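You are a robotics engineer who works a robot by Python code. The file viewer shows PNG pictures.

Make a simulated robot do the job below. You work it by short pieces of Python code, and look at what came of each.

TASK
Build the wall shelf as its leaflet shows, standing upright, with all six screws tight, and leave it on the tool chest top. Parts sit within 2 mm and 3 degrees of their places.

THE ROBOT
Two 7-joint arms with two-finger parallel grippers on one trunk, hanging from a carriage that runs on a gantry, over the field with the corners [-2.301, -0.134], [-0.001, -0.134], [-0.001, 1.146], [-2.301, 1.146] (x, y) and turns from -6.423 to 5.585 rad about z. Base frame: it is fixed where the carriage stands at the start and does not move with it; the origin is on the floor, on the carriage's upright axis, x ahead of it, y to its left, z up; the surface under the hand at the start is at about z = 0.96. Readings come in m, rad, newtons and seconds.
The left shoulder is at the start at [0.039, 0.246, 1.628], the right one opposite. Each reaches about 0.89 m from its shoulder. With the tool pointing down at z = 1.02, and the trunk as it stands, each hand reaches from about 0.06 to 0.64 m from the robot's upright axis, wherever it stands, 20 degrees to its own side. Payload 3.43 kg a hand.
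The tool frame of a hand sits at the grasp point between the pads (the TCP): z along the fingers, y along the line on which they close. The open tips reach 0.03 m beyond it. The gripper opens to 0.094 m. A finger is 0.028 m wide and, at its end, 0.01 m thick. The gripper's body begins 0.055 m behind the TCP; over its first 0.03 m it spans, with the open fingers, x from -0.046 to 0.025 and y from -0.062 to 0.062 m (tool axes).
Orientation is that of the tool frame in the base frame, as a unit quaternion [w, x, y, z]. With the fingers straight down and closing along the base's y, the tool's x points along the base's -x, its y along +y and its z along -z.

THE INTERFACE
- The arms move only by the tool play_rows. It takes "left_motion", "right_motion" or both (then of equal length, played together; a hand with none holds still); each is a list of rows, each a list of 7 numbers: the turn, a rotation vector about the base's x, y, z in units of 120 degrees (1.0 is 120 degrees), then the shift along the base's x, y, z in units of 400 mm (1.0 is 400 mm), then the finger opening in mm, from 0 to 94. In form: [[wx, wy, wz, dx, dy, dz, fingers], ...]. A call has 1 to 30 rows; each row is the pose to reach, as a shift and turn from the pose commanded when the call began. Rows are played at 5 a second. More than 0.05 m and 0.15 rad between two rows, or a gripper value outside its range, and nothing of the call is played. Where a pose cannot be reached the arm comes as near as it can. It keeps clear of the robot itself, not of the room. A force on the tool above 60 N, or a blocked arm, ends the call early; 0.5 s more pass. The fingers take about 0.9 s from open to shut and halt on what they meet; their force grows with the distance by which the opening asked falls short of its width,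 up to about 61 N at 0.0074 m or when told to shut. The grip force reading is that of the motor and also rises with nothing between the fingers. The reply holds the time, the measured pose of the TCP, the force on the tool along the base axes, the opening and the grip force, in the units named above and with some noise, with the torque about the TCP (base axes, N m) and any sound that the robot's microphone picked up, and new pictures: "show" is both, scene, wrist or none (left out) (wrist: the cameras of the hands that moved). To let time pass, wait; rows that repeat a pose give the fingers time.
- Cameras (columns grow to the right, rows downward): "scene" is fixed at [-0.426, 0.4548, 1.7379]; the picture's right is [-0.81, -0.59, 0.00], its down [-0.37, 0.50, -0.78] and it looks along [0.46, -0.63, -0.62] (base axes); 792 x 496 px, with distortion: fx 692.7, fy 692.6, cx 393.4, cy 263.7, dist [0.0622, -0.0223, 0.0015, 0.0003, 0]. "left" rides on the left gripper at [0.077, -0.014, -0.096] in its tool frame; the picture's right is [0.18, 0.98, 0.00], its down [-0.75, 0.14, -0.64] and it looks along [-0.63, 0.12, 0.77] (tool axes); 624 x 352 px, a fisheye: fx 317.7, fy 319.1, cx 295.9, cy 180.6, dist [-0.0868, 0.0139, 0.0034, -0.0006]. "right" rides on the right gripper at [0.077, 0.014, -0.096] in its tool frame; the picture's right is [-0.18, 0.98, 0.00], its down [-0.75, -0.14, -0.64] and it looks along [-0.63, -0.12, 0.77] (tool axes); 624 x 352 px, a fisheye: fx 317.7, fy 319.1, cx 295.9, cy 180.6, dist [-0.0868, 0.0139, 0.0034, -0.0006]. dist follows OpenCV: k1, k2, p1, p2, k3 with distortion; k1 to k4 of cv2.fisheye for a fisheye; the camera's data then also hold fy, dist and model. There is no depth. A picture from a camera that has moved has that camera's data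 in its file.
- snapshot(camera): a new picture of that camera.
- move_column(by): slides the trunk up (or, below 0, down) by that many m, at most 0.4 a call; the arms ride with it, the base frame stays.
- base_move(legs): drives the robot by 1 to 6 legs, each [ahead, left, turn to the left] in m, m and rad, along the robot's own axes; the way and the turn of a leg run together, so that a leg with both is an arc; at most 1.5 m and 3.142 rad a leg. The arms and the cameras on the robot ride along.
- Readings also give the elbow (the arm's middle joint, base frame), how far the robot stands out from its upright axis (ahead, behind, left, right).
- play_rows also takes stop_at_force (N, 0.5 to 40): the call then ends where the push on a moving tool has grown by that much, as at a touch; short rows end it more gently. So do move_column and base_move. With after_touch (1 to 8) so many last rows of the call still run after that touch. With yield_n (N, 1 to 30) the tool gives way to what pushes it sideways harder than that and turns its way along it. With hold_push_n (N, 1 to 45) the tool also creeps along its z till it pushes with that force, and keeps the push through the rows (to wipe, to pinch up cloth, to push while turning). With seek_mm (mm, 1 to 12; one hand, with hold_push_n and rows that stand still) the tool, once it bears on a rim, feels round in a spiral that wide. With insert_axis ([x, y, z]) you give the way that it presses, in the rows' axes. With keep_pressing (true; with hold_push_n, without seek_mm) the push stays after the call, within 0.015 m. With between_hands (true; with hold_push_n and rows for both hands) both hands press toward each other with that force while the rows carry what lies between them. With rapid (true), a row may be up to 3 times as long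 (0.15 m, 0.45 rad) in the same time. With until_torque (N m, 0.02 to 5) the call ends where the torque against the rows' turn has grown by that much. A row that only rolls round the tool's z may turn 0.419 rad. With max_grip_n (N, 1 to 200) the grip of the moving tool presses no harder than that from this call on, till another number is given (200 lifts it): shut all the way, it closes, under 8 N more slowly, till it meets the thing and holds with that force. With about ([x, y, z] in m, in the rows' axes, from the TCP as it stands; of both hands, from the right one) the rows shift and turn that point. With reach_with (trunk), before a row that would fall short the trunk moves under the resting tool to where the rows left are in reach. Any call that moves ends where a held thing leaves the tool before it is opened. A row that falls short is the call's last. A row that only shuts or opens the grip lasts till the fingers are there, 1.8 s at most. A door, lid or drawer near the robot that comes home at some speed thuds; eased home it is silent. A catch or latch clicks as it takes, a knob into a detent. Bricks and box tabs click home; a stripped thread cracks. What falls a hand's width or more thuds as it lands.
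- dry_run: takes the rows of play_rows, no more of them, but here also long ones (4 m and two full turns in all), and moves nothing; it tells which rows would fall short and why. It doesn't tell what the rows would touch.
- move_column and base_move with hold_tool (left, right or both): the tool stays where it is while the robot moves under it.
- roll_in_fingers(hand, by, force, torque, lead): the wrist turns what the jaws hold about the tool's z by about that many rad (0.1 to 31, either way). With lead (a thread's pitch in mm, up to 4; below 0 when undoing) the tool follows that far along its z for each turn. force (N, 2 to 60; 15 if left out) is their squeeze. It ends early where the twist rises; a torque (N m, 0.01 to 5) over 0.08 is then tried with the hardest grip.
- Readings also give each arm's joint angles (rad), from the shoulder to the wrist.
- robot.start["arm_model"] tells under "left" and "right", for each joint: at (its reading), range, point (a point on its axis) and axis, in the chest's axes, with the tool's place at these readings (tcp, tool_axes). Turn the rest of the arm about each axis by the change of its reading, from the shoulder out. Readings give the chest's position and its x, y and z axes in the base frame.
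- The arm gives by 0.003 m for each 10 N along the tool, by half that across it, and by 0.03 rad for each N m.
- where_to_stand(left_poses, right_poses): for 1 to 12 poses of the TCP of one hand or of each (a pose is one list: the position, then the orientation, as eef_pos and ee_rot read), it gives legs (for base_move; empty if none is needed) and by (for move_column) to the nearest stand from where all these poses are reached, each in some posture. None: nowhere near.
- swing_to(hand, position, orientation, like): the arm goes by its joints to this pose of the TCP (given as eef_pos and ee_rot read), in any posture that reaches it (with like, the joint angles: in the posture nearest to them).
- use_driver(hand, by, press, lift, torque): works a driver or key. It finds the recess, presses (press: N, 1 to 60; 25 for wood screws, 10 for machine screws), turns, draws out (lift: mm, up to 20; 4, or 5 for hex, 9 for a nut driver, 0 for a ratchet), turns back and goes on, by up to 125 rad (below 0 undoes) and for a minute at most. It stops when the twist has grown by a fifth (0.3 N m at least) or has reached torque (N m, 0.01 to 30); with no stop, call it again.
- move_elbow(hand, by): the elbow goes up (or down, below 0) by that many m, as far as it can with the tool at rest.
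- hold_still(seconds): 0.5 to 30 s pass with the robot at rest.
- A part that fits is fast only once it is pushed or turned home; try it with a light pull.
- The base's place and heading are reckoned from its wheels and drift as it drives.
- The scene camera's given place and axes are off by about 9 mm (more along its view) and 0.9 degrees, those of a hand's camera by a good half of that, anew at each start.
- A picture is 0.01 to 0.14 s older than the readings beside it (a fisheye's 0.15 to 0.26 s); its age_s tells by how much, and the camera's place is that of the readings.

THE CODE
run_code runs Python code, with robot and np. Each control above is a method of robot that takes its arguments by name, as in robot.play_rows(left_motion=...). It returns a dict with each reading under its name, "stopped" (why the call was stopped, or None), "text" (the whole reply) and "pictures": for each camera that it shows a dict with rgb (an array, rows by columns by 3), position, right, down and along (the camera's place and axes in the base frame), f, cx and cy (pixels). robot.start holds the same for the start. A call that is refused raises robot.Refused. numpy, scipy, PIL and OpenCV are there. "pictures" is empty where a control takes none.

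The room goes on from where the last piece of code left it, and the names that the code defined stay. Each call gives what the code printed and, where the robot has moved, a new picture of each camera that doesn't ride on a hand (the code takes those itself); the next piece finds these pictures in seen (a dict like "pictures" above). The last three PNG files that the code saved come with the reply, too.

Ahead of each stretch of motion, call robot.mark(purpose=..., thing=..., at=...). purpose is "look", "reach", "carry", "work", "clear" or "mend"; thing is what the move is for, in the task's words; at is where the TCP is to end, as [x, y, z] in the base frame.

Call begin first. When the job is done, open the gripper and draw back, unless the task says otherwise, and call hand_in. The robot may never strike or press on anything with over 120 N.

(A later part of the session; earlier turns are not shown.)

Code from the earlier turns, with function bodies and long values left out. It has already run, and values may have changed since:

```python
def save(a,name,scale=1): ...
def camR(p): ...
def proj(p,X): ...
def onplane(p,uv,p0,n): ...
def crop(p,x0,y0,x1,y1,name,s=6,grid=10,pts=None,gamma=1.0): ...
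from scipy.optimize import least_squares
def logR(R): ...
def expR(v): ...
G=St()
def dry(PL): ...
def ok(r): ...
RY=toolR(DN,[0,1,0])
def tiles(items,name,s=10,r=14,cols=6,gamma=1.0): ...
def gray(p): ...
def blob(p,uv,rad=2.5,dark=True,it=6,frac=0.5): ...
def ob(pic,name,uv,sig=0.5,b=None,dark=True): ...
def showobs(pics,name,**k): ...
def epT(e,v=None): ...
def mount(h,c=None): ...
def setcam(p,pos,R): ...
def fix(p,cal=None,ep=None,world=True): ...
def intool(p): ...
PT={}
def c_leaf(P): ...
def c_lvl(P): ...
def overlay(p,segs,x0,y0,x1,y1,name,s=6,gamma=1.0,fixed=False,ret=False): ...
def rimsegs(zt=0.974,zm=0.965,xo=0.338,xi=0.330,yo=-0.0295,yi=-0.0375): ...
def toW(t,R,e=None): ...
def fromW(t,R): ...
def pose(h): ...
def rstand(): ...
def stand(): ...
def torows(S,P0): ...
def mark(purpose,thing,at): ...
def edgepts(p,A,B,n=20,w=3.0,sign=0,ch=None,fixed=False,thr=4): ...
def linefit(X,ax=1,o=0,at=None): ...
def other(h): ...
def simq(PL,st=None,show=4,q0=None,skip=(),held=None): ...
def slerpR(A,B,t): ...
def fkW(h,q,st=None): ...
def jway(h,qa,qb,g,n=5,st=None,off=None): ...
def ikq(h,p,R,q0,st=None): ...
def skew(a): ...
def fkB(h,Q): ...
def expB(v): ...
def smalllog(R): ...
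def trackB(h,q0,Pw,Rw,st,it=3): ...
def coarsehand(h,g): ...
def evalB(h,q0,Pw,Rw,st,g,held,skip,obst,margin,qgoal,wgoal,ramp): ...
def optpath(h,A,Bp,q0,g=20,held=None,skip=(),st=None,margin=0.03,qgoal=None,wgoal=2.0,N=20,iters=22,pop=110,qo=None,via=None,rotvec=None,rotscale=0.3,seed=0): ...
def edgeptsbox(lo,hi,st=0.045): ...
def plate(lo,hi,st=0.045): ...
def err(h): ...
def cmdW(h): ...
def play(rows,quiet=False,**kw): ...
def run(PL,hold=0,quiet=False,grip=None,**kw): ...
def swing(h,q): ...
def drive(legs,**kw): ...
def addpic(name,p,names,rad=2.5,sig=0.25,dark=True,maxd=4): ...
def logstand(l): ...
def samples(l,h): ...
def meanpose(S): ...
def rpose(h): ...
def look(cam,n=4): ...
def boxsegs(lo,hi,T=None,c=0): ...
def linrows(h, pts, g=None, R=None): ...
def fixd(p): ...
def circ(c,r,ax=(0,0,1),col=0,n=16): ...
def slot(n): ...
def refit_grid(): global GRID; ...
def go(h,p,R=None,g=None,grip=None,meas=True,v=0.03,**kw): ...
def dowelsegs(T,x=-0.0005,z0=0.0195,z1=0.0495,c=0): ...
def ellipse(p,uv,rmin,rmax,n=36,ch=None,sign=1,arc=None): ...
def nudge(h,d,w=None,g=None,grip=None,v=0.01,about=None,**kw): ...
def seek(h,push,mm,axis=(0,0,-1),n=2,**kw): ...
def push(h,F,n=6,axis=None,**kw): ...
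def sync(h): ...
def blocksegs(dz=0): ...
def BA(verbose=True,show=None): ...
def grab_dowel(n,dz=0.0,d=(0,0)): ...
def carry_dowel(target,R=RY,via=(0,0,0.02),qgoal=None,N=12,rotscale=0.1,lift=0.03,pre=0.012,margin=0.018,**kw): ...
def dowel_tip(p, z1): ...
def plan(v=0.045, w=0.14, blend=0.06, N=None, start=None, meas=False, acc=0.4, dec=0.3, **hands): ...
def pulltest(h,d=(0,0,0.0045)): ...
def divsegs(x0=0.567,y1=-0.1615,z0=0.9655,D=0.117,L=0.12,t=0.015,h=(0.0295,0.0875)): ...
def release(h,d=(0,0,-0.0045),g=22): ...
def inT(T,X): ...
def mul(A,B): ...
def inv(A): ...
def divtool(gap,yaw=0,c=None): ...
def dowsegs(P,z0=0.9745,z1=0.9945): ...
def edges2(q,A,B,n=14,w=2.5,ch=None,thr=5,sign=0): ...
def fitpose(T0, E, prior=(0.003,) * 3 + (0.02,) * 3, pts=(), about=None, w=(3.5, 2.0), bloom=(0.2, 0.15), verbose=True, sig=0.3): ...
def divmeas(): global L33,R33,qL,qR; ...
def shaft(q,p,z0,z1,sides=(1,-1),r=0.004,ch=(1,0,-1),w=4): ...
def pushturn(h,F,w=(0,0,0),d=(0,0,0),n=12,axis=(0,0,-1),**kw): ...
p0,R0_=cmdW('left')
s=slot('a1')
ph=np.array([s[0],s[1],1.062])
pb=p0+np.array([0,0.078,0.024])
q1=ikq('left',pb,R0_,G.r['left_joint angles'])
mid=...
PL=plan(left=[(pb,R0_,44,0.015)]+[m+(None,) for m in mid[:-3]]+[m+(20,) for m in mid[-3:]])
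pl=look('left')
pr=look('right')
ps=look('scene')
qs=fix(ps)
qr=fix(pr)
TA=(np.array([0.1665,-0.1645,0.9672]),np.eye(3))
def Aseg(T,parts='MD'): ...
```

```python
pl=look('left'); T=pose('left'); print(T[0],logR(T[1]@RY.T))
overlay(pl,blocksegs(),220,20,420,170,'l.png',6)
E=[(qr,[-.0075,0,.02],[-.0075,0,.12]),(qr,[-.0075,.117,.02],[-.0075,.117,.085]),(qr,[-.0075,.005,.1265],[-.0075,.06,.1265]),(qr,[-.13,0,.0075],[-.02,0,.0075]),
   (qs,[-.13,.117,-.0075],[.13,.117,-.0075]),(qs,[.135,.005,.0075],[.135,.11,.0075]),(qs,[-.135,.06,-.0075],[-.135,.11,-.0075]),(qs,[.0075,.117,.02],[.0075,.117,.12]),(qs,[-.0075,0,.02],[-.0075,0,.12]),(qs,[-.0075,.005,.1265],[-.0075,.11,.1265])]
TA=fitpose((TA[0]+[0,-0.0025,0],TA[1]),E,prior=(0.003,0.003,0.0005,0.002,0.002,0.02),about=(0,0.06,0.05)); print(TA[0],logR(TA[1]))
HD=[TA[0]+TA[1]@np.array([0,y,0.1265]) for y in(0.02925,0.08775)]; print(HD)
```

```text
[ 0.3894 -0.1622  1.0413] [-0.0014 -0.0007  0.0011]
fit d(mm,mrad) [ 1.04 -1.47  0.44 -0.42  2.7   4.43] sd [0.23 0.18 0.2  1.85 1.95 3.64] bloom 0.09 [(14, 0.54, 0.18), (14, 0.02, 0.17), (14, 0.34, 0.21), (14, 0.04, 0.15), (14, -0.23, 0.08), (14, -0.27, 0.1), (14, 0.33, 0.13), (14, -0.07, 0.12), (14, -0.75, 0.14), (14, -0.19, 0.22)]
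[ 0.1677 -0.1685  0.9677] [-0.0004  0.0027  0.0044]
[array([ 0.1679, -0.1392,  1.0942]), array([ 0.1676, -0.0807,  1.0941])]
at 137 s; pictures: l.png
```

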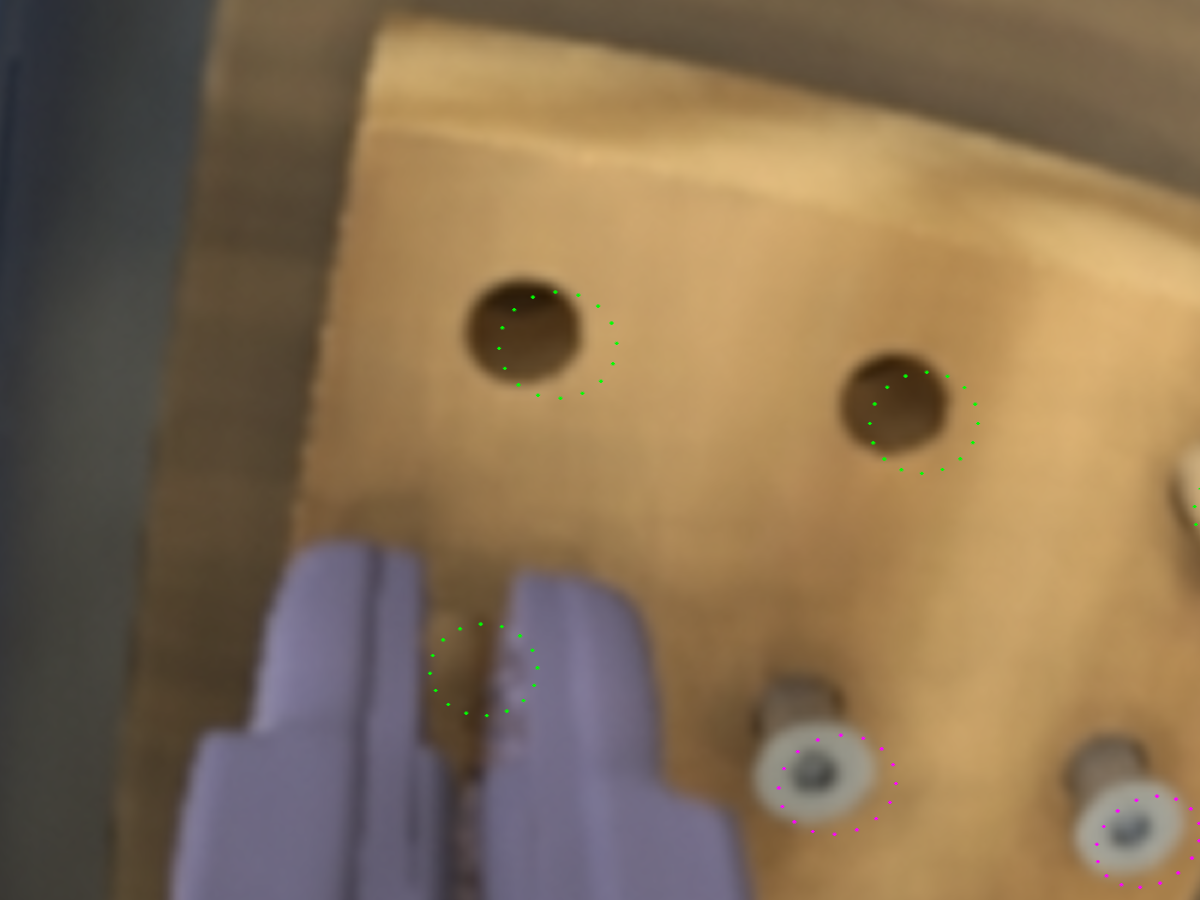

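```python
def camshift(p,Xs,uvs,prior=0.002,rot=0.002,sig=0.3):
    q=fix(p)
    def res(x):
        qq=setcam(q,q['position']+x[:3],expR(x[3:])@camR(q)); return np.r_[((proj(qq,Xs)-uvs)/sig).ravel(),x[:3]/prior,x[3:]/rot]
    s=least_squares(res,np.zeros(6),x_scale=0.001); sd=np.sqrt(np.diag(np.linalg.inv(s.jac.T@s.jac)))
    print('shift',(s.x*1000).round(2),'sd',(sd*1000).round(2),'res',(s.fun[:-6]*sig).round(1)); return s.x
Xs=[np.r_[slot('a0')[:2],1.006],np.r_[slot('b0')[:2],1.006],PT['sb1'],PT['sc1']]
uv=[ellipse(pl,(307.3,75.2),6,12)[0],ellipse(pl,(369,87.2),6,12)[0],ellipse(pl,(355.7,148.6),6,12,ch=(-1,0,1.3),sign=-1)[0],ellipse(pl,(408,158.3),6,12,ch=(-1,0,1.3),sign=-1)[0]]
print(np.round(uv,1)); x=camshift(pl,np.array(Xs),np.array(uv)); print('true TCP',pl['tool'][0],toW(*pl['tool'])[0]+x[:3],'cmd',cmdW('left')[0])
```

```text
[[307.2  75.3]
 [368.9  87.3]
 [355.6 148.6]
 [408.2 157.9]]
shift [ 2.68 -0.8  -0.17  0.21 -1.29 -3.28] sd [0.31 0.33 0.45 1.97 1.94 1.67] res [ 0.3 -0.4  0.3  0.2 -0.4  0.  -0.3  0.2]
true TCP [ 0.3899 -0.1613  1.0413] [ 0.3921 -0.163   1.0411] cmd [ 0.3876 -0.1609  1.0411]
at 137 s; pictures: none, as the robot has not moved
```

```python
G.cmd['left']=fromW(np.array([0.3921,-0.163,1.0411]),cmdW('left')[1]); Z1=0.0514
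G.held['left']=np.array([[0.0027,0,0.052],[0.0027,0,0.04]])
tg=HD[0]+[0,-0.0027,Z1+0.005]
PL=carry_dowel(tg,via=(0.02,0.02,0.03),qgoal=np.array([-0.32,-0.04,-0.13,2.08,-0.39,-1.78,0.46]),wgoal=1.0)
simq(PL,show=2); dry(PL)
```

```text
opt cost 2.29 min clear 0.028 q end [-0.29  0.05 -0.24  2.11 -0.1  -1.82  0.31]
left
  1 [ 0.379 -0.161  1.078] e0.000 mg0.32 [-0.16 -0.08  0.43  1.79 -0.16 -1.6  -0.32] el[0.23 0.17 1.29] block 0.028 oth0.30 cg0.083 | held block 0.006
  3 [ 0.301 -0.15   1.116] e0.000 mg0.30 [-0.28 -0.1   0.23  1.98 -0.13 -1.69 -0.16] el[0.21 0.2  1.29] leaf 0.071 oth0.26 cg0.075 | held leaf 0.075
  5 [ 0.219 -0.144  1.145] e0.000 mg0.25 [-0.33  0.01 -0.07  2.09 -0.1  -1.76  0.14] el[0.24 0.22 1.3 ] dow 0.034 oth0.20 cg0.073 | held dow 0.043
  7 [ 0.168 -0.142  1.158] e0.000 mg0.20 [-0.29  0.05 -0.24  2.1  -0.1  -1.81  0.3 ] el[0.25 0.21 1.29] dow 0.032 oth0.16 cg0.075 | held dow 0.010
  8 [ 0.168 -0.142  1.151] e0.000 mg0.22 [-0.29  0.05 -0.24  2.08 -0.1  -1.79  0.31] el[0.25 0.21 1.29] dow 0.025 oth0.16 cg0.077 | held dow 0.003
9 rows; dry: every row is in reach
at 137 s; pictures: scene
```

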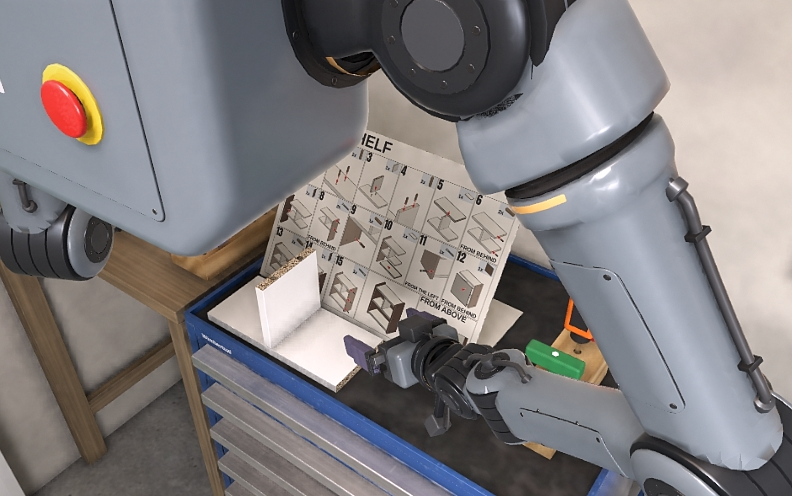

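```python
def carry_dowel(target,R=RY,via=(0,0,0.02),qgoal=None,N=12,rotscale=0.1,lift=0.036,pre=0.012,margin=0.018,**kw):
    p0,R0_=cmdW('left'); up=(p0+[0,0,lift],R0_); q1=ikq('left',up[0],up[1],G.r['left_joint angles'])
    mid=optpath('left',up,(np.array(target)+[0,0,pre],R),q1,8,G.held['left'],margin=margin,via=via,N=N,rotscale=rotscale,qgoal=qgoal,**kw)
    return plan(left=[(p0+[0,0,0.02],R0_,0,0.001,0.016),up+(0,0.012)]+mid[:-1]+[mid[-1]+(0,0.01),(np.array(target),R)])
PL=carry_dowel(tg,via=(0.02,0.02,0.03),qgoal=np.array([-0.32,-0.1,-0.05,2.08,-0.5,-1.78,0.5]),wgoal=2.0)
simq(PL,show=1)
mark('carry','dowel',tg)
r=ok(run(PL,hold=2))
pl=look('left'); pr=look('right'); T=pose('left')
overlay(pl,Aseg(TA,'D')+circ(HD[0],0.004,col=1)+circ(HD[1],0.004,col=1)+dowelsegs(T,0.0027,z1=Z1,c=2),240,20,380,150,'l.png',7); crop(pr,300,120,460,220,'r.png',7)
```

```text
opt cost 1.89 min clear 0.041 q end [-0.29  0.02 -0.21  2.11 -0.17 -1.82  0.34]
left
  0 [ 0.392 -0.163  1.053] e0.000 mg0.34 [-0.14 -0.06  0.45  1.69 -0.16 -1.53 -0.33] el[0.23 0.16 1.29] block 0.003 oth0.30 cg0.088 | held block -0.014
  1 [ 0.392 -0.163  1.07 ] e0.000 mg0.33 [-0.14 -0.07  0.46  1.74 -0.16 -1.58 -0.33] el[0.23 0.16 1.29] block 0.020 oth0.30 cg0.085 | held block -0.002
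  2 [ 0.373 -0.156  1.091] e0.000 mg0.28 [-0.17 -0.12  0.45  1.84 -0.17 -1.64 -0.34] el[0.21 0.17 1.29] block 0.041 oth0.30 cg0.081 | held block 0.020
  3 [ 0.339 -0.144  1.114] e0.000 mg0.22 [-0.23 -0.18  0.41  1.97 -0.17 -1.68 -0.32] el[0.19 0.19 1.29] block 0.068 oth0.29 cg0.077 | held block 0.059
  4 [ 0.301 -0.135  1.133] e0.000 mg0.21 [-0.31 -0.19  0.31  2.07 -0.16 -1.71 -0.23] el[0.18 0.21 1.3 ] leaf 0.092 oth0.26 cg0.074 | held leaf 0.095
  5 [ 0.261 -0.131  1.148] e0.000 mg0.29 [-0.38 -0.1   0.12  2.14 -0.16 -1.72 -0.02] el[0.21 0.23 1.3 ] dow 0.072 oth0.23 cg0.073 | held dow 0.084
  6 [ 0.219 -0.135  1.157] e0.000 mg0.25 [-0.36 -0.02 -0.05  2.15 -0.16 -1.76  0.16] el[0.23 0.23 1.3 ] dow 0.041 oth0.20 cg0.073 | held dow 0.044
  7 [ 0.187 -0.139  1.161] e0.000 mg0.21 [-0.32  0.01 -0.16  2.13 -0.16 -1.8   0.27] el[0.24 0.22 1.3 ] dow 0.035 oth0.18 cg0.074 | held dow 0.017
  8 [ 0.168 -0.142  1.158] e0.000 mg0.20 [-0.3   0.03 -0.22  2.1  -0.16 -1.81  0.33] el[0.24 0.21 1.29] dow 0.032 oth0.16 cg0.076 | held dow 0.010
  9 [ 0.168 -0.142  1.151] e0.000 mg0.22 [-0.3   0.03 -0.22  2.08 -0.16 -1.79  0.34] el[0.24 0.21 1.29] dow 0.025 oth0.16 cg0.078 | held dow 0.003
t 139.4 stopped: None
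  > left_mean force: [0.13, -0.11, -0.42]
  > right_mean force: [-0.05, 0.42, 0.02]
  > left joints allow a turn about the tool's z of: [0.349, -3.316]
  > stops so far: 1
  left p [0.1645, -0.1399, 1.1504] F [0.5, -0.5, -0.1] T [0.03, 0.01, 0.0] open 0.0056 gf 60.8 q [-0.3, 0.038, -0.234, 2.082, -0.141, -1.782, 0.339] el [0.2428, 0.2106, 1.2915]
  pose left [ 0.1641 -0.1402  1.1497] err [-3.8  1.7 -0.9  0.5  3.3  3.4]
at 139 s; pictures: scene, l.png, r.png
```

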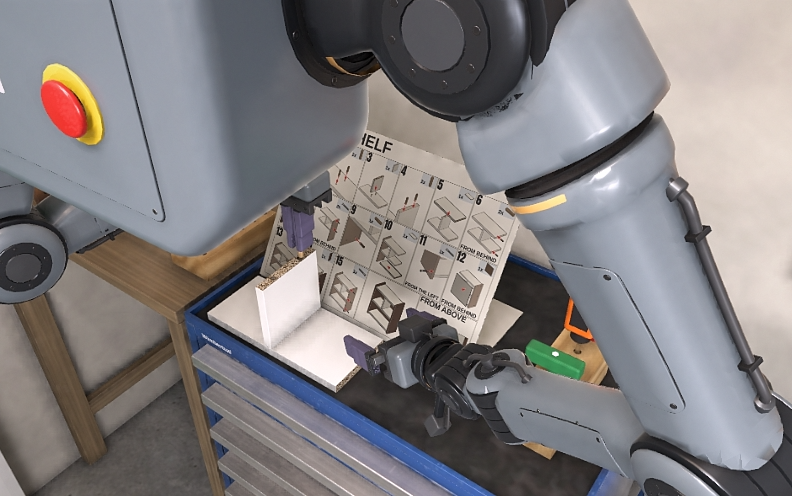

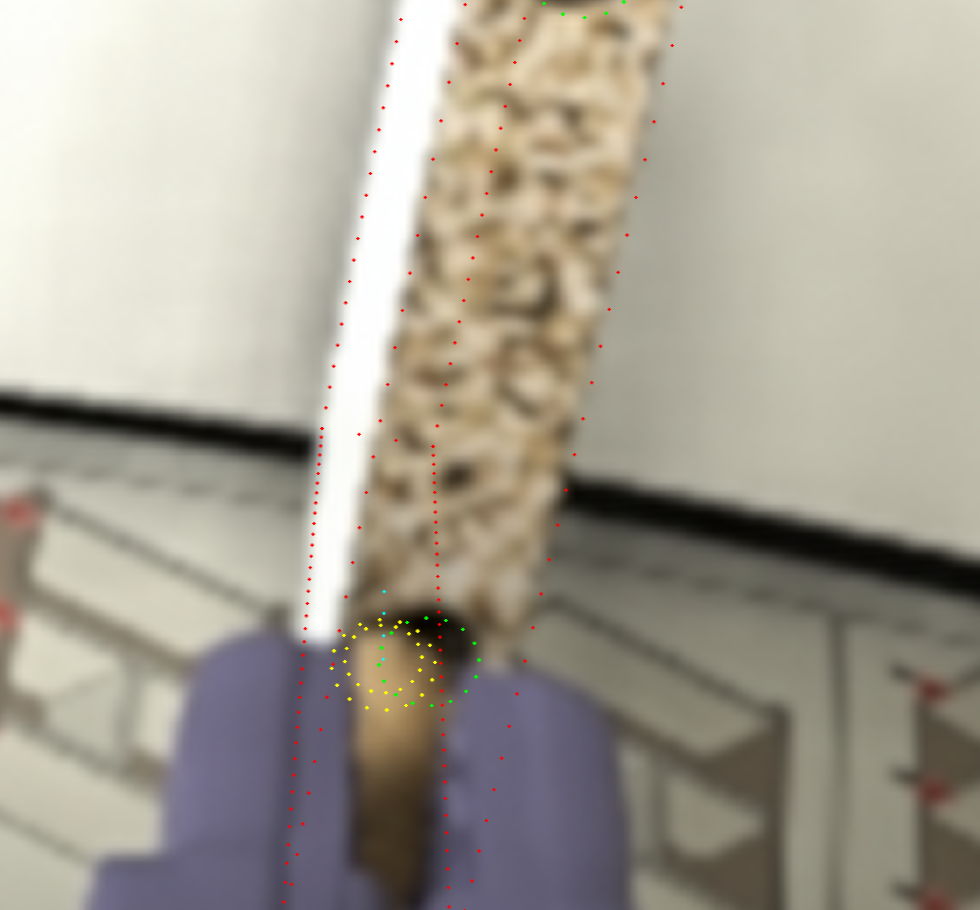

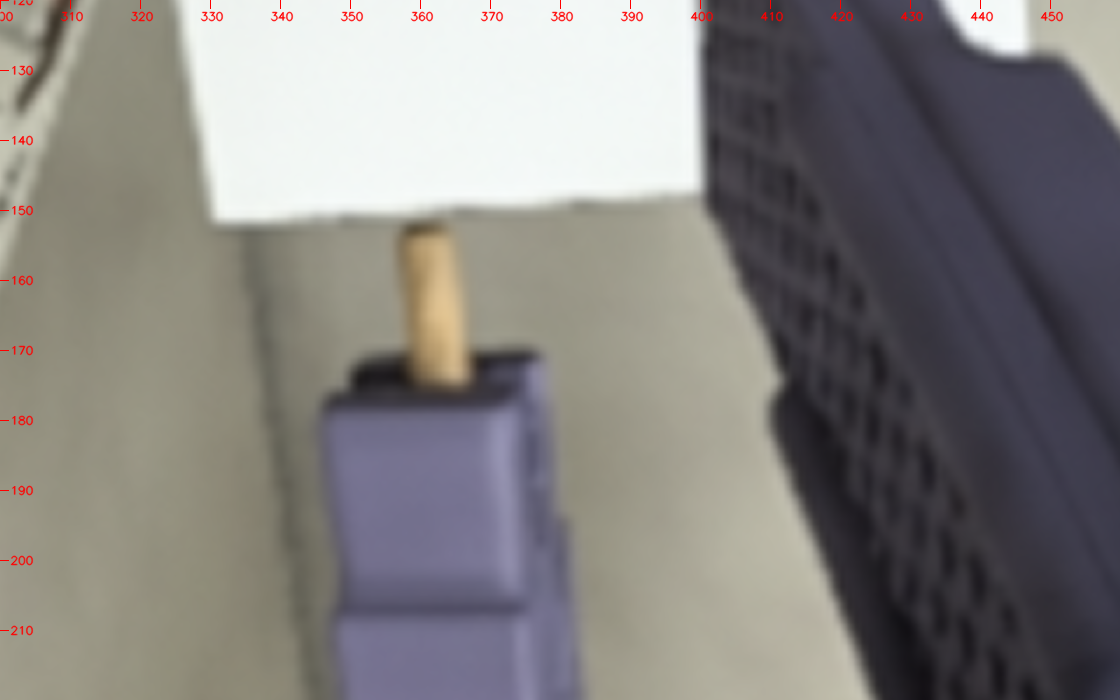

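```python
qr=fix(pr)
E=[(qr,[-.0075,0,.03],[-.0075,0,.122]),(qr,[-.0075,.117,.02],[-.0075,.117,.085]),(qr,[-.0075,.003,.1265],[-.0075,.06,.1265]),(qr,[-.13,0,.0075],[-.02,0,.0075])]
TAr=fitpose(TA,E,prior=(0.001,0.003,0.003,0.003,0.002,0.004),about=(0,0.03,0.12)); Hr=[TAr[0]+TAr[1]@np.array([0,y,0.1265]) for y in(0.02925,0.08775)]; print(Hr)
pd=Hr[0]+[-0.003,0,0]
print('shaft',shaft(qr,pd,1.101,1.106),shaft(qr,pd,1.110,1.116))
m=edges2(qr,pd+[-0.003,-0.001,0.003],pd+[-0.003,0.001,0.003],n=3,w=3,ch=(1,0,-1)); print(onplane(qr,[k[1] for k in m],pd+[-0.003,0,0],[1,0,0])-Hr[0])
crop(pl,270,0,350,130,'l.png',8); crop(pl,280,95,325,135,'a.png',20,grid=5,gamma=0.8)
```

```text
fit d(mm,mrad) [-0.81  0.02 -0.19 -0.2  -0.41 -1.22] sd [0.76 0.26 0.21 2.52 1.87 4.16] bloom 0.23 [(14, 0.04, 0.39), (14, 0.01, 0.16), (14, 0.04, 0.29), (14, -0.01, 0.09)]
[array([ 0.1671, -0.1392,  1.094 ]), array([ 0.1669, -0.0807,  1.0939])]
shaft (array([-0.27, -0.96,  0.  ]), array([-0.5 , -0.07])) (array([-0.27, -0.96,  0.  ]), array([-0.1 ,  0.03]))
[[-0.006  -0.001   0.0034]
 [-0.006  -0.      0.0034]
 [-0.006   0.001   0.0033]]
at 139 s; pictures: l.png, a.png
```

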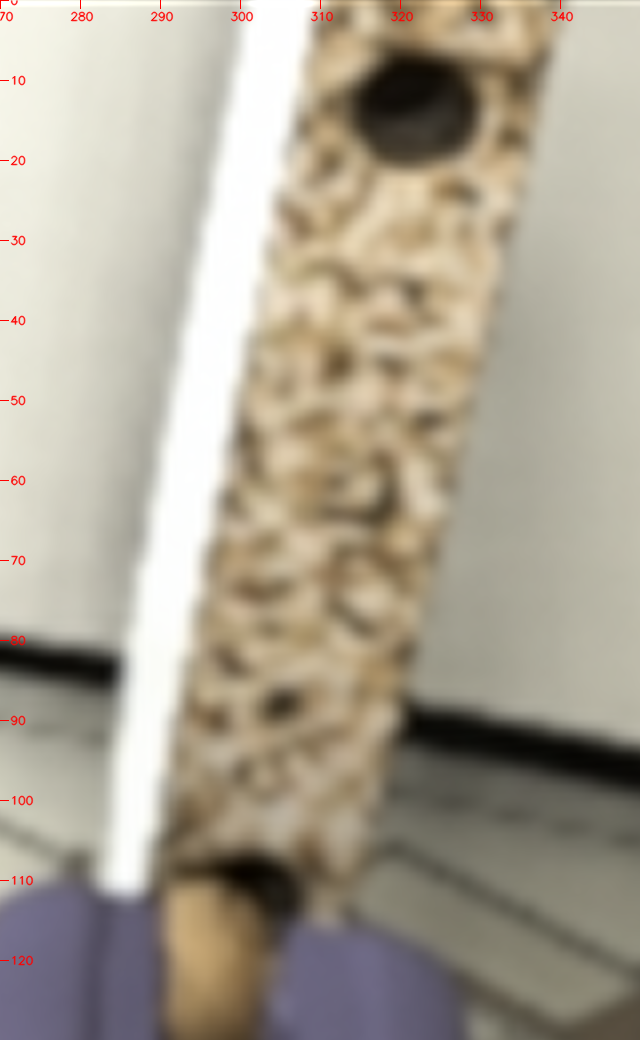

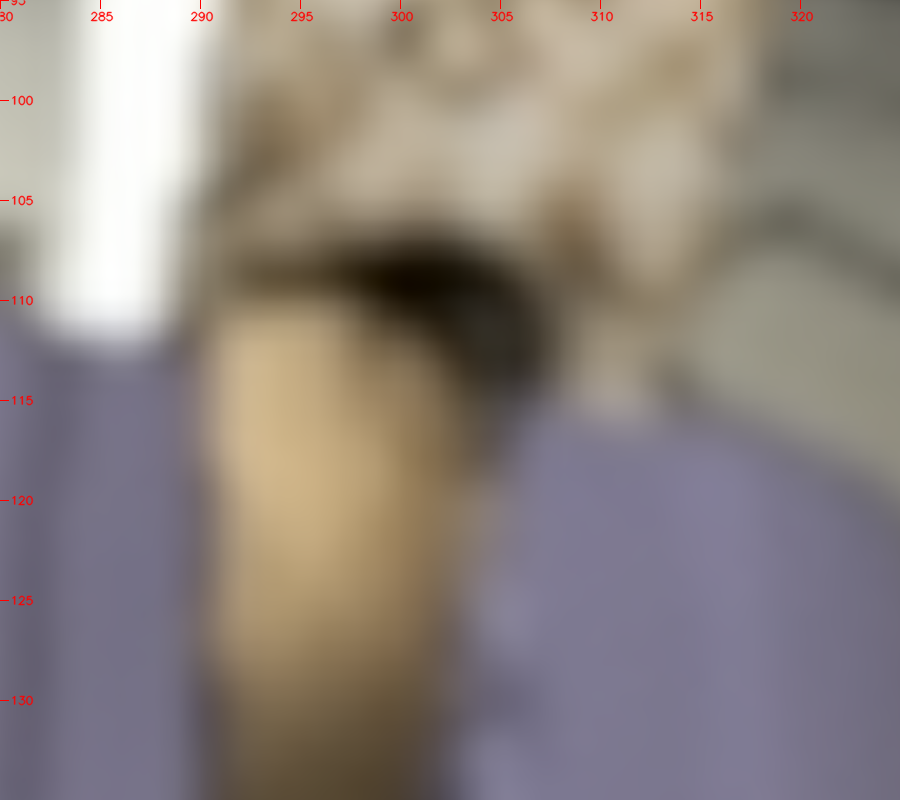

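```python
r=ok(nudge('left',[0.0024,0,-0.0015],hold=2,quiet=True))
def dcheck(H,dx=0.0,name='a.png'):
    global pl,pr
    pl=look('left'); pr=look('right'); qr=fix(pr); pd=H+[dx,0,0]
    print('shaft',shaft(qr,pd,H[2]+0.006,H[2]+0.011),shaft(qr,pd,H[2]+0.012,H[2]+0.018))
    m=edges2(qr,pd+[0,-0.001,0.002],pd+[0,0.001,0.002],n=3,w=3,ch=(1,0,-1))
    if m: print('tip',(onplane(qr,[k[1] for k in m],pd+[-0.003,0,0],[1,0,0])-H)[:,2])
    crop(pl,280,95,325,135,name,20,grid=5,gamma=0.8)
dcheck(Hr[0])
```

```text
shaft (array([-0.27, -0.96,  0.  ]), array([0.22, 0.8 ])) (array([-0.27, -0.96,  0.  ]), array([0.48, 0.66]))
tip [0.0021 0.0021 0.0021]
at 140 s; pictures: scene, a.png
```

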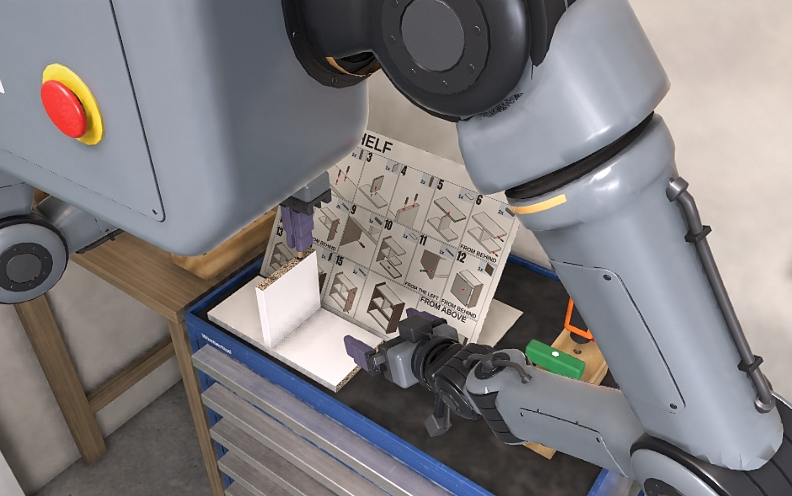

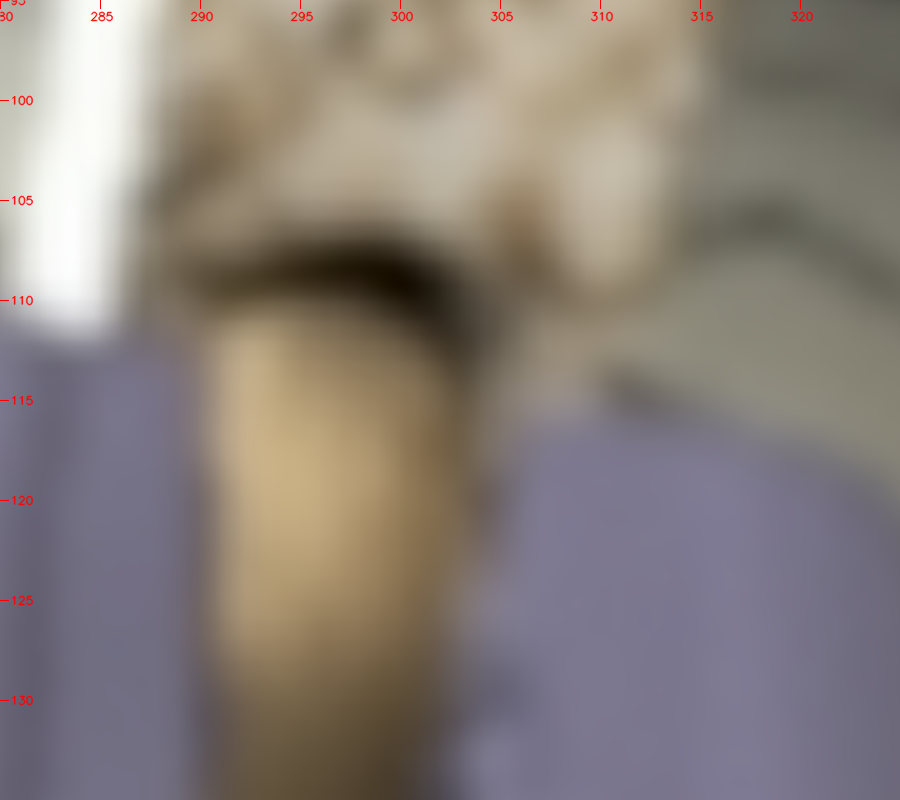

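```python
mark('work','dowel',Hr[0]+[0,-0.0027,0.034])
r=ok(nudge('left',[0.0010,0.0002,-0.0008],quiet=True))
r=seek('left',18,2)
dcheck(Hr[0]); crop(pr,300,120,460,220,'r.png',7)
```

```text
t 144.2 stopped: stopped in row 2 (left hand): it sank and bears again, or is held from two sides; the commanded pose is now the measured one
  > left_mean force: [0.37, 0.91, 7.99]
  > right_mean force: [0.01, -0.12, -0.04]
  > left joints allow a turn about the tool's z of: [2.094, -3.316]
  > the left tool went since the first touch: [-0.0006, 0.0008, -0.005]
  > stops so far: 1
  > stopped in row 2 (left hand): it sank and bears again, or is held from two sides; the commanded pose is now the measured one
  left p [0.1673, -0.1394, 1.1354] F [-0.2, 0.1, 4.1] T [-0.18, -0.06, 0.02] open 0.0056 gf 61.0 q [-0.311, 0.044, -0.227, 2.054, -0.14, -1.74, 0.33] el [0.2453, 0.2106, 1.2971]
  moved [ -0.1   1.6 -11.7] now [ 0.1667 -0.1388  1.1357]
shaft (array([-0.27, -0.96,  0.  ]), array([-0.21,  0.98])) (array([-0.27, -0.96,  0.  ]), array([-0.31,  0.29]))
tip [0.0022 0.0022 0.0021]
at 144 s; pictures: scene, a.png, r.png
```

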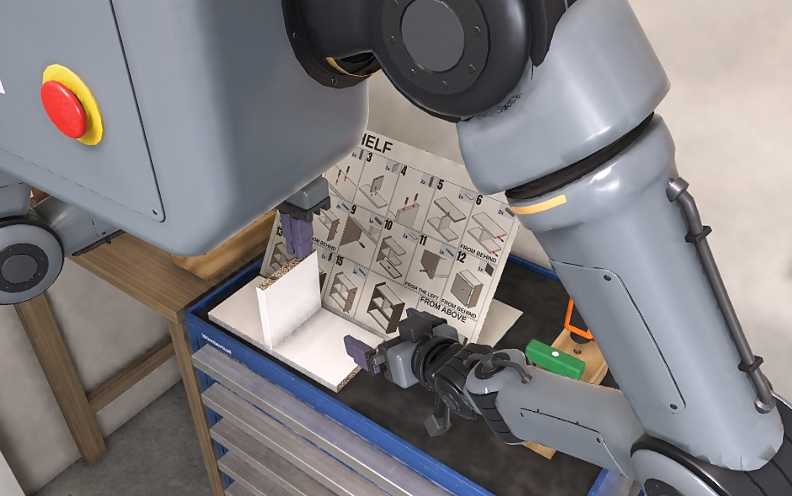

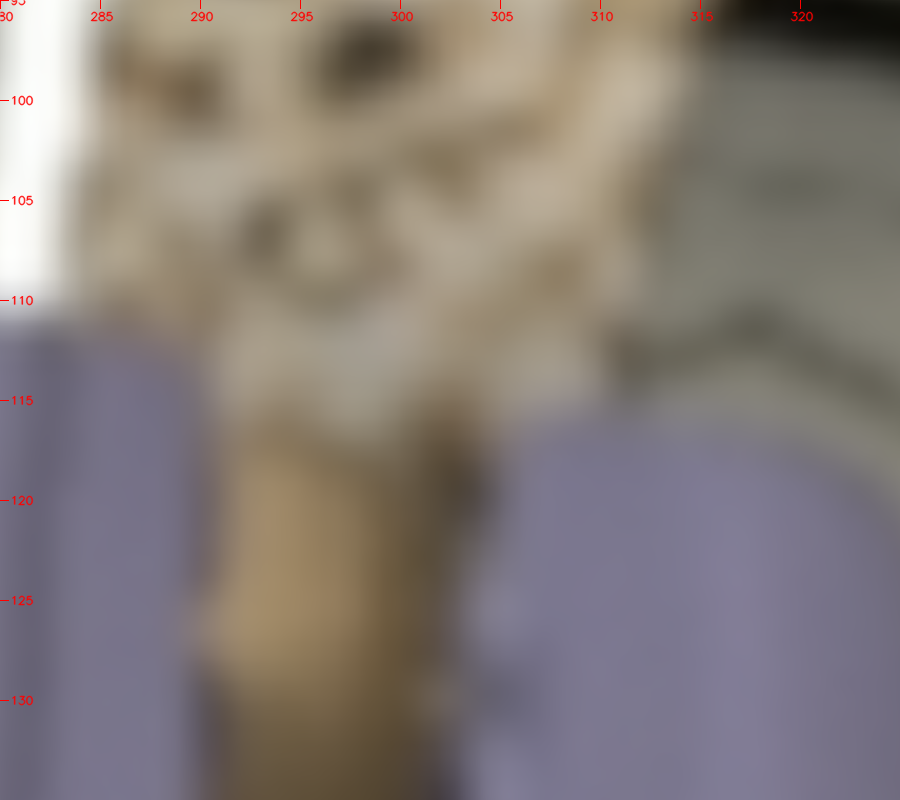

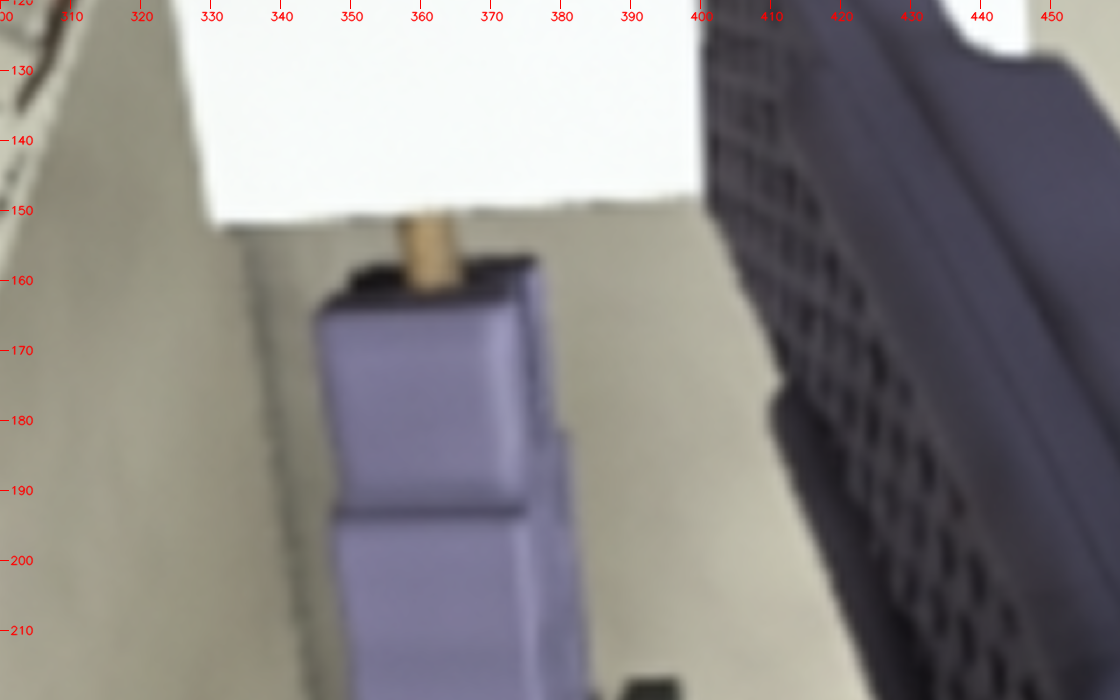

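```python
def topush(h,H,F=45,up=0.014,d=(0,0),n=9,g0=16):
    p0,R0_=cmdW(h); G.held[h]=None; p1=p0+[d[0],d[1],up]
    ok(run({h:((p0,R0_,G.grip[h]),[(p0+[0,0,0.001],R0_,g0),(p0+[0,0,up*0.6],R0_,g0),(p1,R0_,g0),(p1,R0_,0)])},quiet=True))
    print('above',pose(h)[0]-H,G.r[h+'_opening'])
    r=ok(push(h,F,n=n)); print('tip height',pose(h)[0][2]-0.030-H[2]); return r
r=topush('left',Hr[0],d=(0,0.001))
pr=look('right'); crop(pr,300,120,460,220,'r.png',7)
```

```text
above [-0.0002 -0.0001  0.0559] 0.0
t 148.4 stopped: None
  > left_mean force: [-0.16, 5.57, 27.35]
  > right_mean force: [0.09, 0.13, -0.05]
  > left joints allow a turn about the tool's z of: [2.443, -3.491]
  > stops so far: 1
  left p [0.1668, -0.1419, 1.1351] F [0.2, 8.6, 43.0] T [0.26, 0.03, 0.01] open 0.0 gf 46.4 q [-0.311, 0.044, -0.227, 2.047, -0.136, -1.73, 0.328] el [0.2461, 0.2137, 1.2989]
  moved [  0.4  -1.2 -15.7] now [ 0.1672 -0.1405  1.1341]
tip height 0.010143311048554038
at 148 s; pictures: scene, r.png
```

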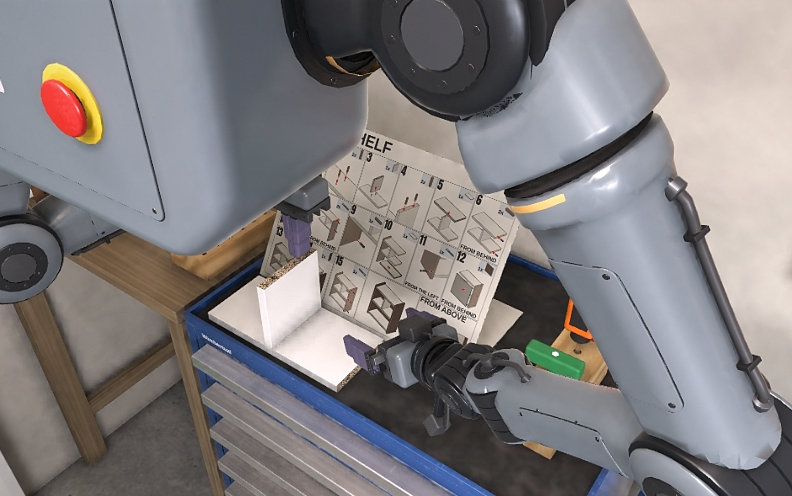

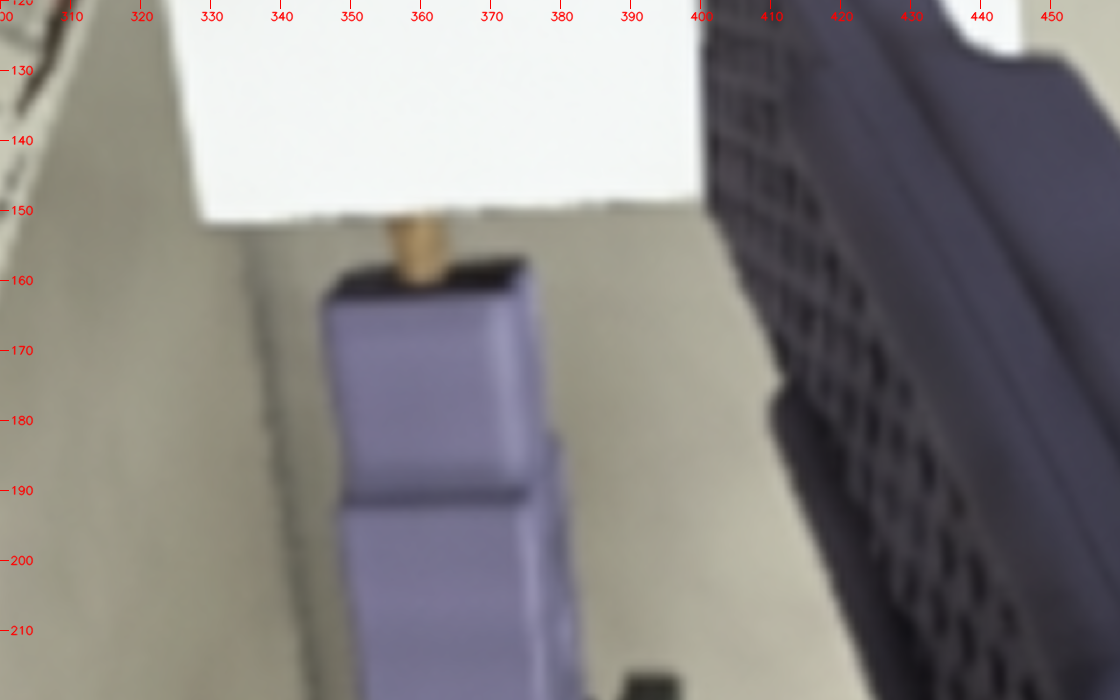

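```python
def refitA(pr,T0):
    qr=fix(pr); E=[(qr,[-.0075,0,.03],[-.0075,0,.122]),(qr,[-.0075,.117,.02],[-.0075,.117,.085]),(qr,[-.0075,.003,.1265],[-.0075,.06,.1265]),(qr,[-.13,0,.0075],[-.02,0,.0075])]
    T=fitpose(T0,E,prior=(0.001,0.003,0.003,0.003,0.002,0.004),about=(0,0.03,0.12)); return T,[T[0]+T[1]@np.array([0,y,0.1265]) for y in(0.02925,0.08775)]
def dheight(pr,H,h0=0.010):
    qr=fix(pr); m=edges2(qr,H+[-0.0035,-0.0012,h0],H+[-0.0035,0.0012,h0],n=3,w=3,ch=(1,0,-1))
    return ((onplane(qr,[k[1] for k in m],H+[-0.0033,0,0],[1,0,0])-H)[:,2]*1000).round(2)
TAr,Hr=refitA(pr,TAr); print(Hr); print(dheight(pr,Hr[0]))
overlay(pr,dowsegs([Hr[0]],Hr[0][2],Hr[0][2]+0.010)+Aseg(TAr,'D'),345,140,380,170,'r.png',25)
```

```text
fit d(mm,mrad) [-0.38 -0.57 -0.83  1.93 -0.08 -0.24] sd [0.75 0.31 0.22 3.31 1.79 3.71] bloom 0.31 [(13, 0.11, 0.19), (14, -0.1, 0.21), (14, -0.07, 0.2), (14, 0.06, 0.09)]
[array([ 0.1667, -0.1397,  1.0931]), array([ 0.1665, -0.0812,  1.0932])]
[11.79 11.79 11.78]
at 148 s; pictures: r.png
```

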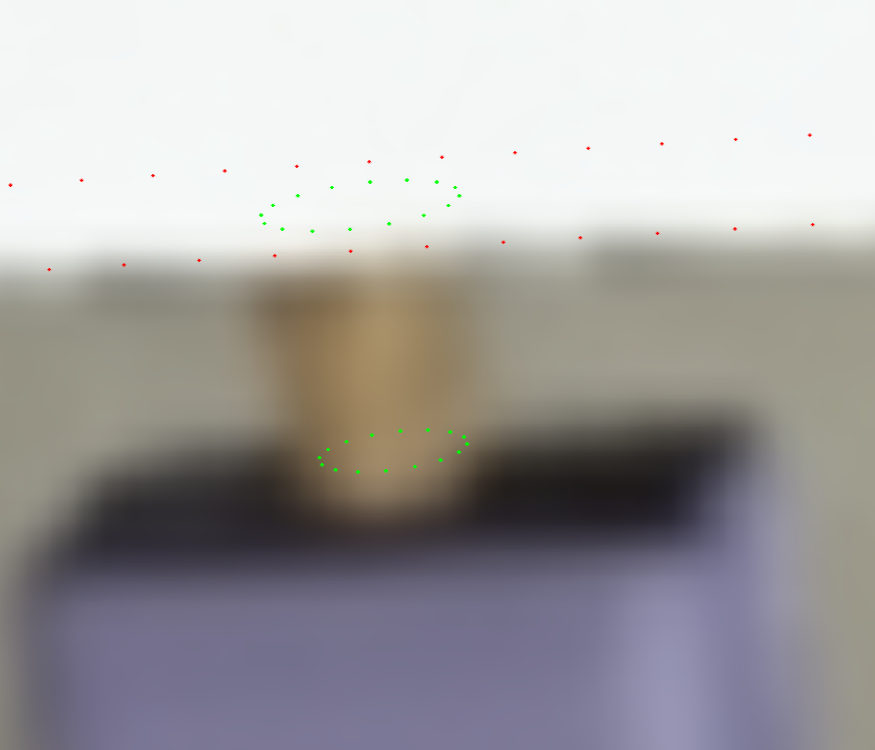

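```python
r=ok(nudge('left',[0,0.0015,-0.003],hold=2))
pr=look('right'); TAr,Hr=refitA(pr,TAr); print(Hr); print(dheight(pr,Hr[0]))
overlay(pr,dowsegs([Hr[0]],Hr[0][2],Hr[0][2]+0.010)+Aseg(TAr,'D'),345,140,380,170,'r.png',25)
```

```text
t 149.1 stopped: None
  > left_mean force: [1.4, 8.13, 45.18]
  > right_mean force: [0.09, 0.42, 0.34]
  > left joints allow a turn about the tool's z of: [2.443, -3.491]
  > stops so far: 1
  left p [0.1682, -0.1411, 1.1326] F [1.6, 7.9, 45.3] T [0.21, -0.02, 0.02] open 0.0 gf 46.6 q [-0.312, 0.047, -0.23, 2.046, -0.136, -1.724, 0.332] el [0.2449, 0.2147, 1.2975]
  pose left [ 0.1673 -0.1404  1.1329] err [ 0.  -1.4  1.8 -0.9  0.7 -0.3]
fit d(mm,mrad) [-0.3  -0.42  0.01  0.92  0.2   0.07] sd [0.74 0.27 0.22 2.73 1.8  3.68] bloom 0.33 [(13, 0.08, 0.18), (14, -0.07, 0.19), (14, -0.1, 0.18), (14, 0.05, 0.08)]
[array([ 0.1664, -0.1402,  1.0931]), array([ 0.1662, -0.0817,  1.0933])]
[9.64 9.64 9.64]
at 149 s; pictures: scene, r.png
```

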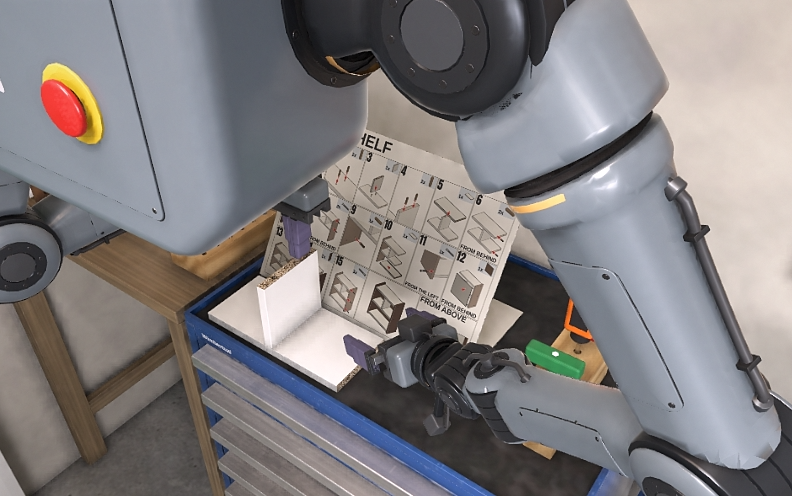

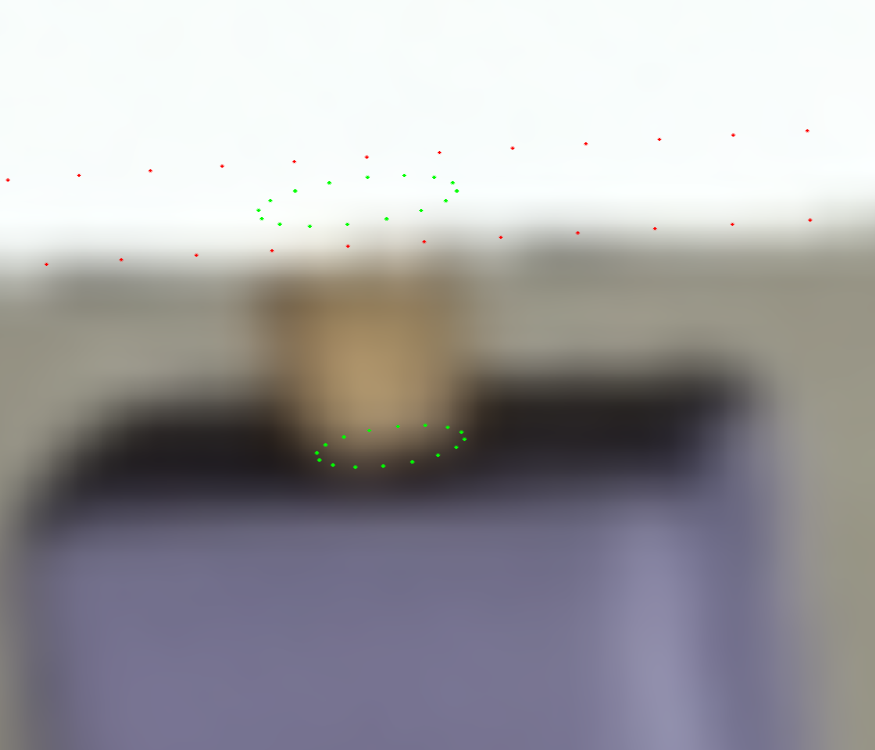

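```python
r=ok(nudge('left',[0,0.001,-0.0025],hold=2))
pr=look('right'); TAr,Hr=refitA(pr,TAr); print(Hr); print(dheight(pr,Hr[0]))
```

```text
t 149.8 stopped: None
  > left_mean force: [0.81, 6.34, 47.84]
  > right_mean force: [0.09, 0.21, 0.09]
  > left joints allow a turn about the tool's z of: [2.618, -3.491]
  > stops so far: 1
  left p [0.168, -0.1412, 1.134] F [1.1, 5.9, 46.9] T [0.16, -0.01, 0.01] open 0.0 gf 46.7 q [-0.316, 0.051, -0.232, 2.046, -0.136, -1.716, 0.333] el [0.2465, 0.2135, 1.2962]
  pose left [ 0.1675 -0.1404  1.1327] err [ 0.3 -2.4  4.1 -6.3 -0.3 -0.4]
fit d(mm,mrad) [ 0.3   0.26  0.52 -0.14  0.42  0.67] sd [0.69 0.25 0.22 2.51 1.89 3.85] bloom 0.28 [(13, 0.06, 0.19), (14, -0.07, 0.14), (14, -0.06, 0.21), (13, 0.12, 0.11)]
[array([ 0.1667, -0.1399,  1.0937]), array([ 0.1665, -0.0814,  1.0938])]
[8.46 8.38 8.36]
at 150 s; pictures: scene
```

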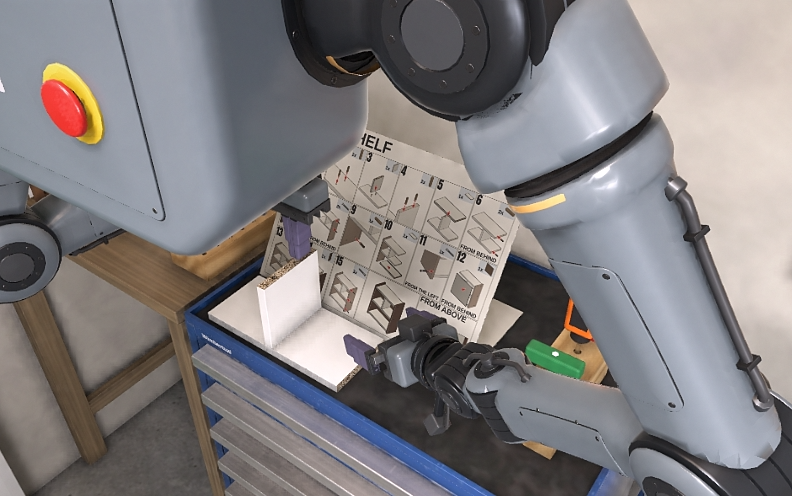

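```python
def setdefl(h,d):
    p,R=pose(h); G.cmd[h]=fromW(p+np.array(d,float),R)
setdefl('left',[0,-0.002,-0.015]); p0,_=cmdW('left')
def to_block(n,up,qgoal=np.array([-0.05,-0.07,0.45,1.65,-0.15,-1.55,-0.35]),via=(0.02,0.01,0.02),hover=1.060,**kw):
    s=slot(n); ph=np.array([s[0],s[1],hover]); q1=ikq('left',up,RY,G.r['left_joint angles'])
    mid=optpath('left',(up,RY),(ph,RY),q1,20,None,margin=0.025,qgoal=qgoal,wgoal=1.0,N=12,via=via,rotscale=0.1,**kw)
    return plan(left=[(up,RY,None,0.01)]+[m+(20,) for m in mid])
PL=to_block('a2',np.array([0.169,-0.139,1.155])); simq(PL,show=2)
s=slot('a2'); mark('reach','dowel',[s[0],s[1],1.038])
r=ok(run(PL,hold=2)); pl=look('left'); pr=look('right')
TAr,Hr=refitA(pr,TAr); print(Hr); print(dheight(pr,Hr[0]))
overlay(pr,dowsegs([Hr[0]],Hr[0][2],Hr[0][2]+0.010)+Aseg(TAr,'D'),345,140,380,170,'r.png',25)
overlay(pl,blocksegs(),220,0,420,170,'l.png',5)
```

```text
opt cost 1.47 min clear 0.026 q end [-0.08 -0.03  0.43  1.64 -0.21 -1.55 -0.26]
left
  1 [ 0.179 -0.141  1.153] e0.000 mg0.22 [-0.31  0.03 -0.2   2.1  -0.14 -1.79  0.3 ] el[0.24 0.21 1.3 ] dow 0.027 oth0.17 cg0.076 
  3 [ 0.26  -0.159  1.126] e0.000 mg0.29 [-0.28 -0.02  0.05  2.   -0.15 -1.71  0.05] el[0.23 0.2  1.29] dow 0.062 oth0.23 cg0.074 
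  5 [ 0.338 -0.178  1.089] e0.000 mg0.34 [-0.18 -0.06  0.29  1.82 -0.18 -1.63 -0.16] el[0.23 0.17 1.29] leaf 0.034 oth0.28 cg0.080 
  7 [ 0.386 -0.189  1.064] e0.000 mg0.36 [-0.09 -0.04  0.42  1.66 -0.2  -1.56 -0.25] el[0.24 0.14 1.29] block 0.014 oth0.30 cg0.085 
  8 [ 0.393 -0.19   1.06 ] e0.000 mg0.37 [-0.08 -0.03  0.43  1.64 -0.2  -1.55 -0.27] el[0.24 0.14 1.29] block 0.010 oth0.30 cg0.086 
t 152.2 stopped: None
  > left_mean force: [-0.44, 0.08, -0.01]
  > right_mean force: [-0.02, -0.19, 0.21]
  > left joints allow a turn about the tool's z of: [4.538, -4.887]
  > stops so far: 1
  left p [0.3949, -0.1859, 1.0565] F [0.2, 0.7, -0.8] T [0.01, 0.0, 0.02] open 0.0198 gf 0.1 q [-0.08, -0.031, 0.438, 1.628, -0.211, -1.553, -0.265] el [0.245, 0.1367, 1.2876]
  pose left [ 0.3945 -0.1867  1.0558] err [ 1.9  3.5 -4.2  9.5  3.   1.4]
fit d(mm,mrad) [ 1.24  3.21 -0.7  -0.9   0.27  0.56] sd [0.8  0.28 0.22 2.79 1.85 3.85] bloom 0.22 [(14, -0.03, 0.21), (14, -0.06, 0.18), (14, -0.17, 0.24), (13, 0.1, 0.11)]
[array([ 0.1679, -0.1367,  1.093 ]), array([ 0.1677, -0.0782,  1.093 ])]
[8.37 8.46 8.42]
at 152 s; pictures: scene, r.png, l.png
```

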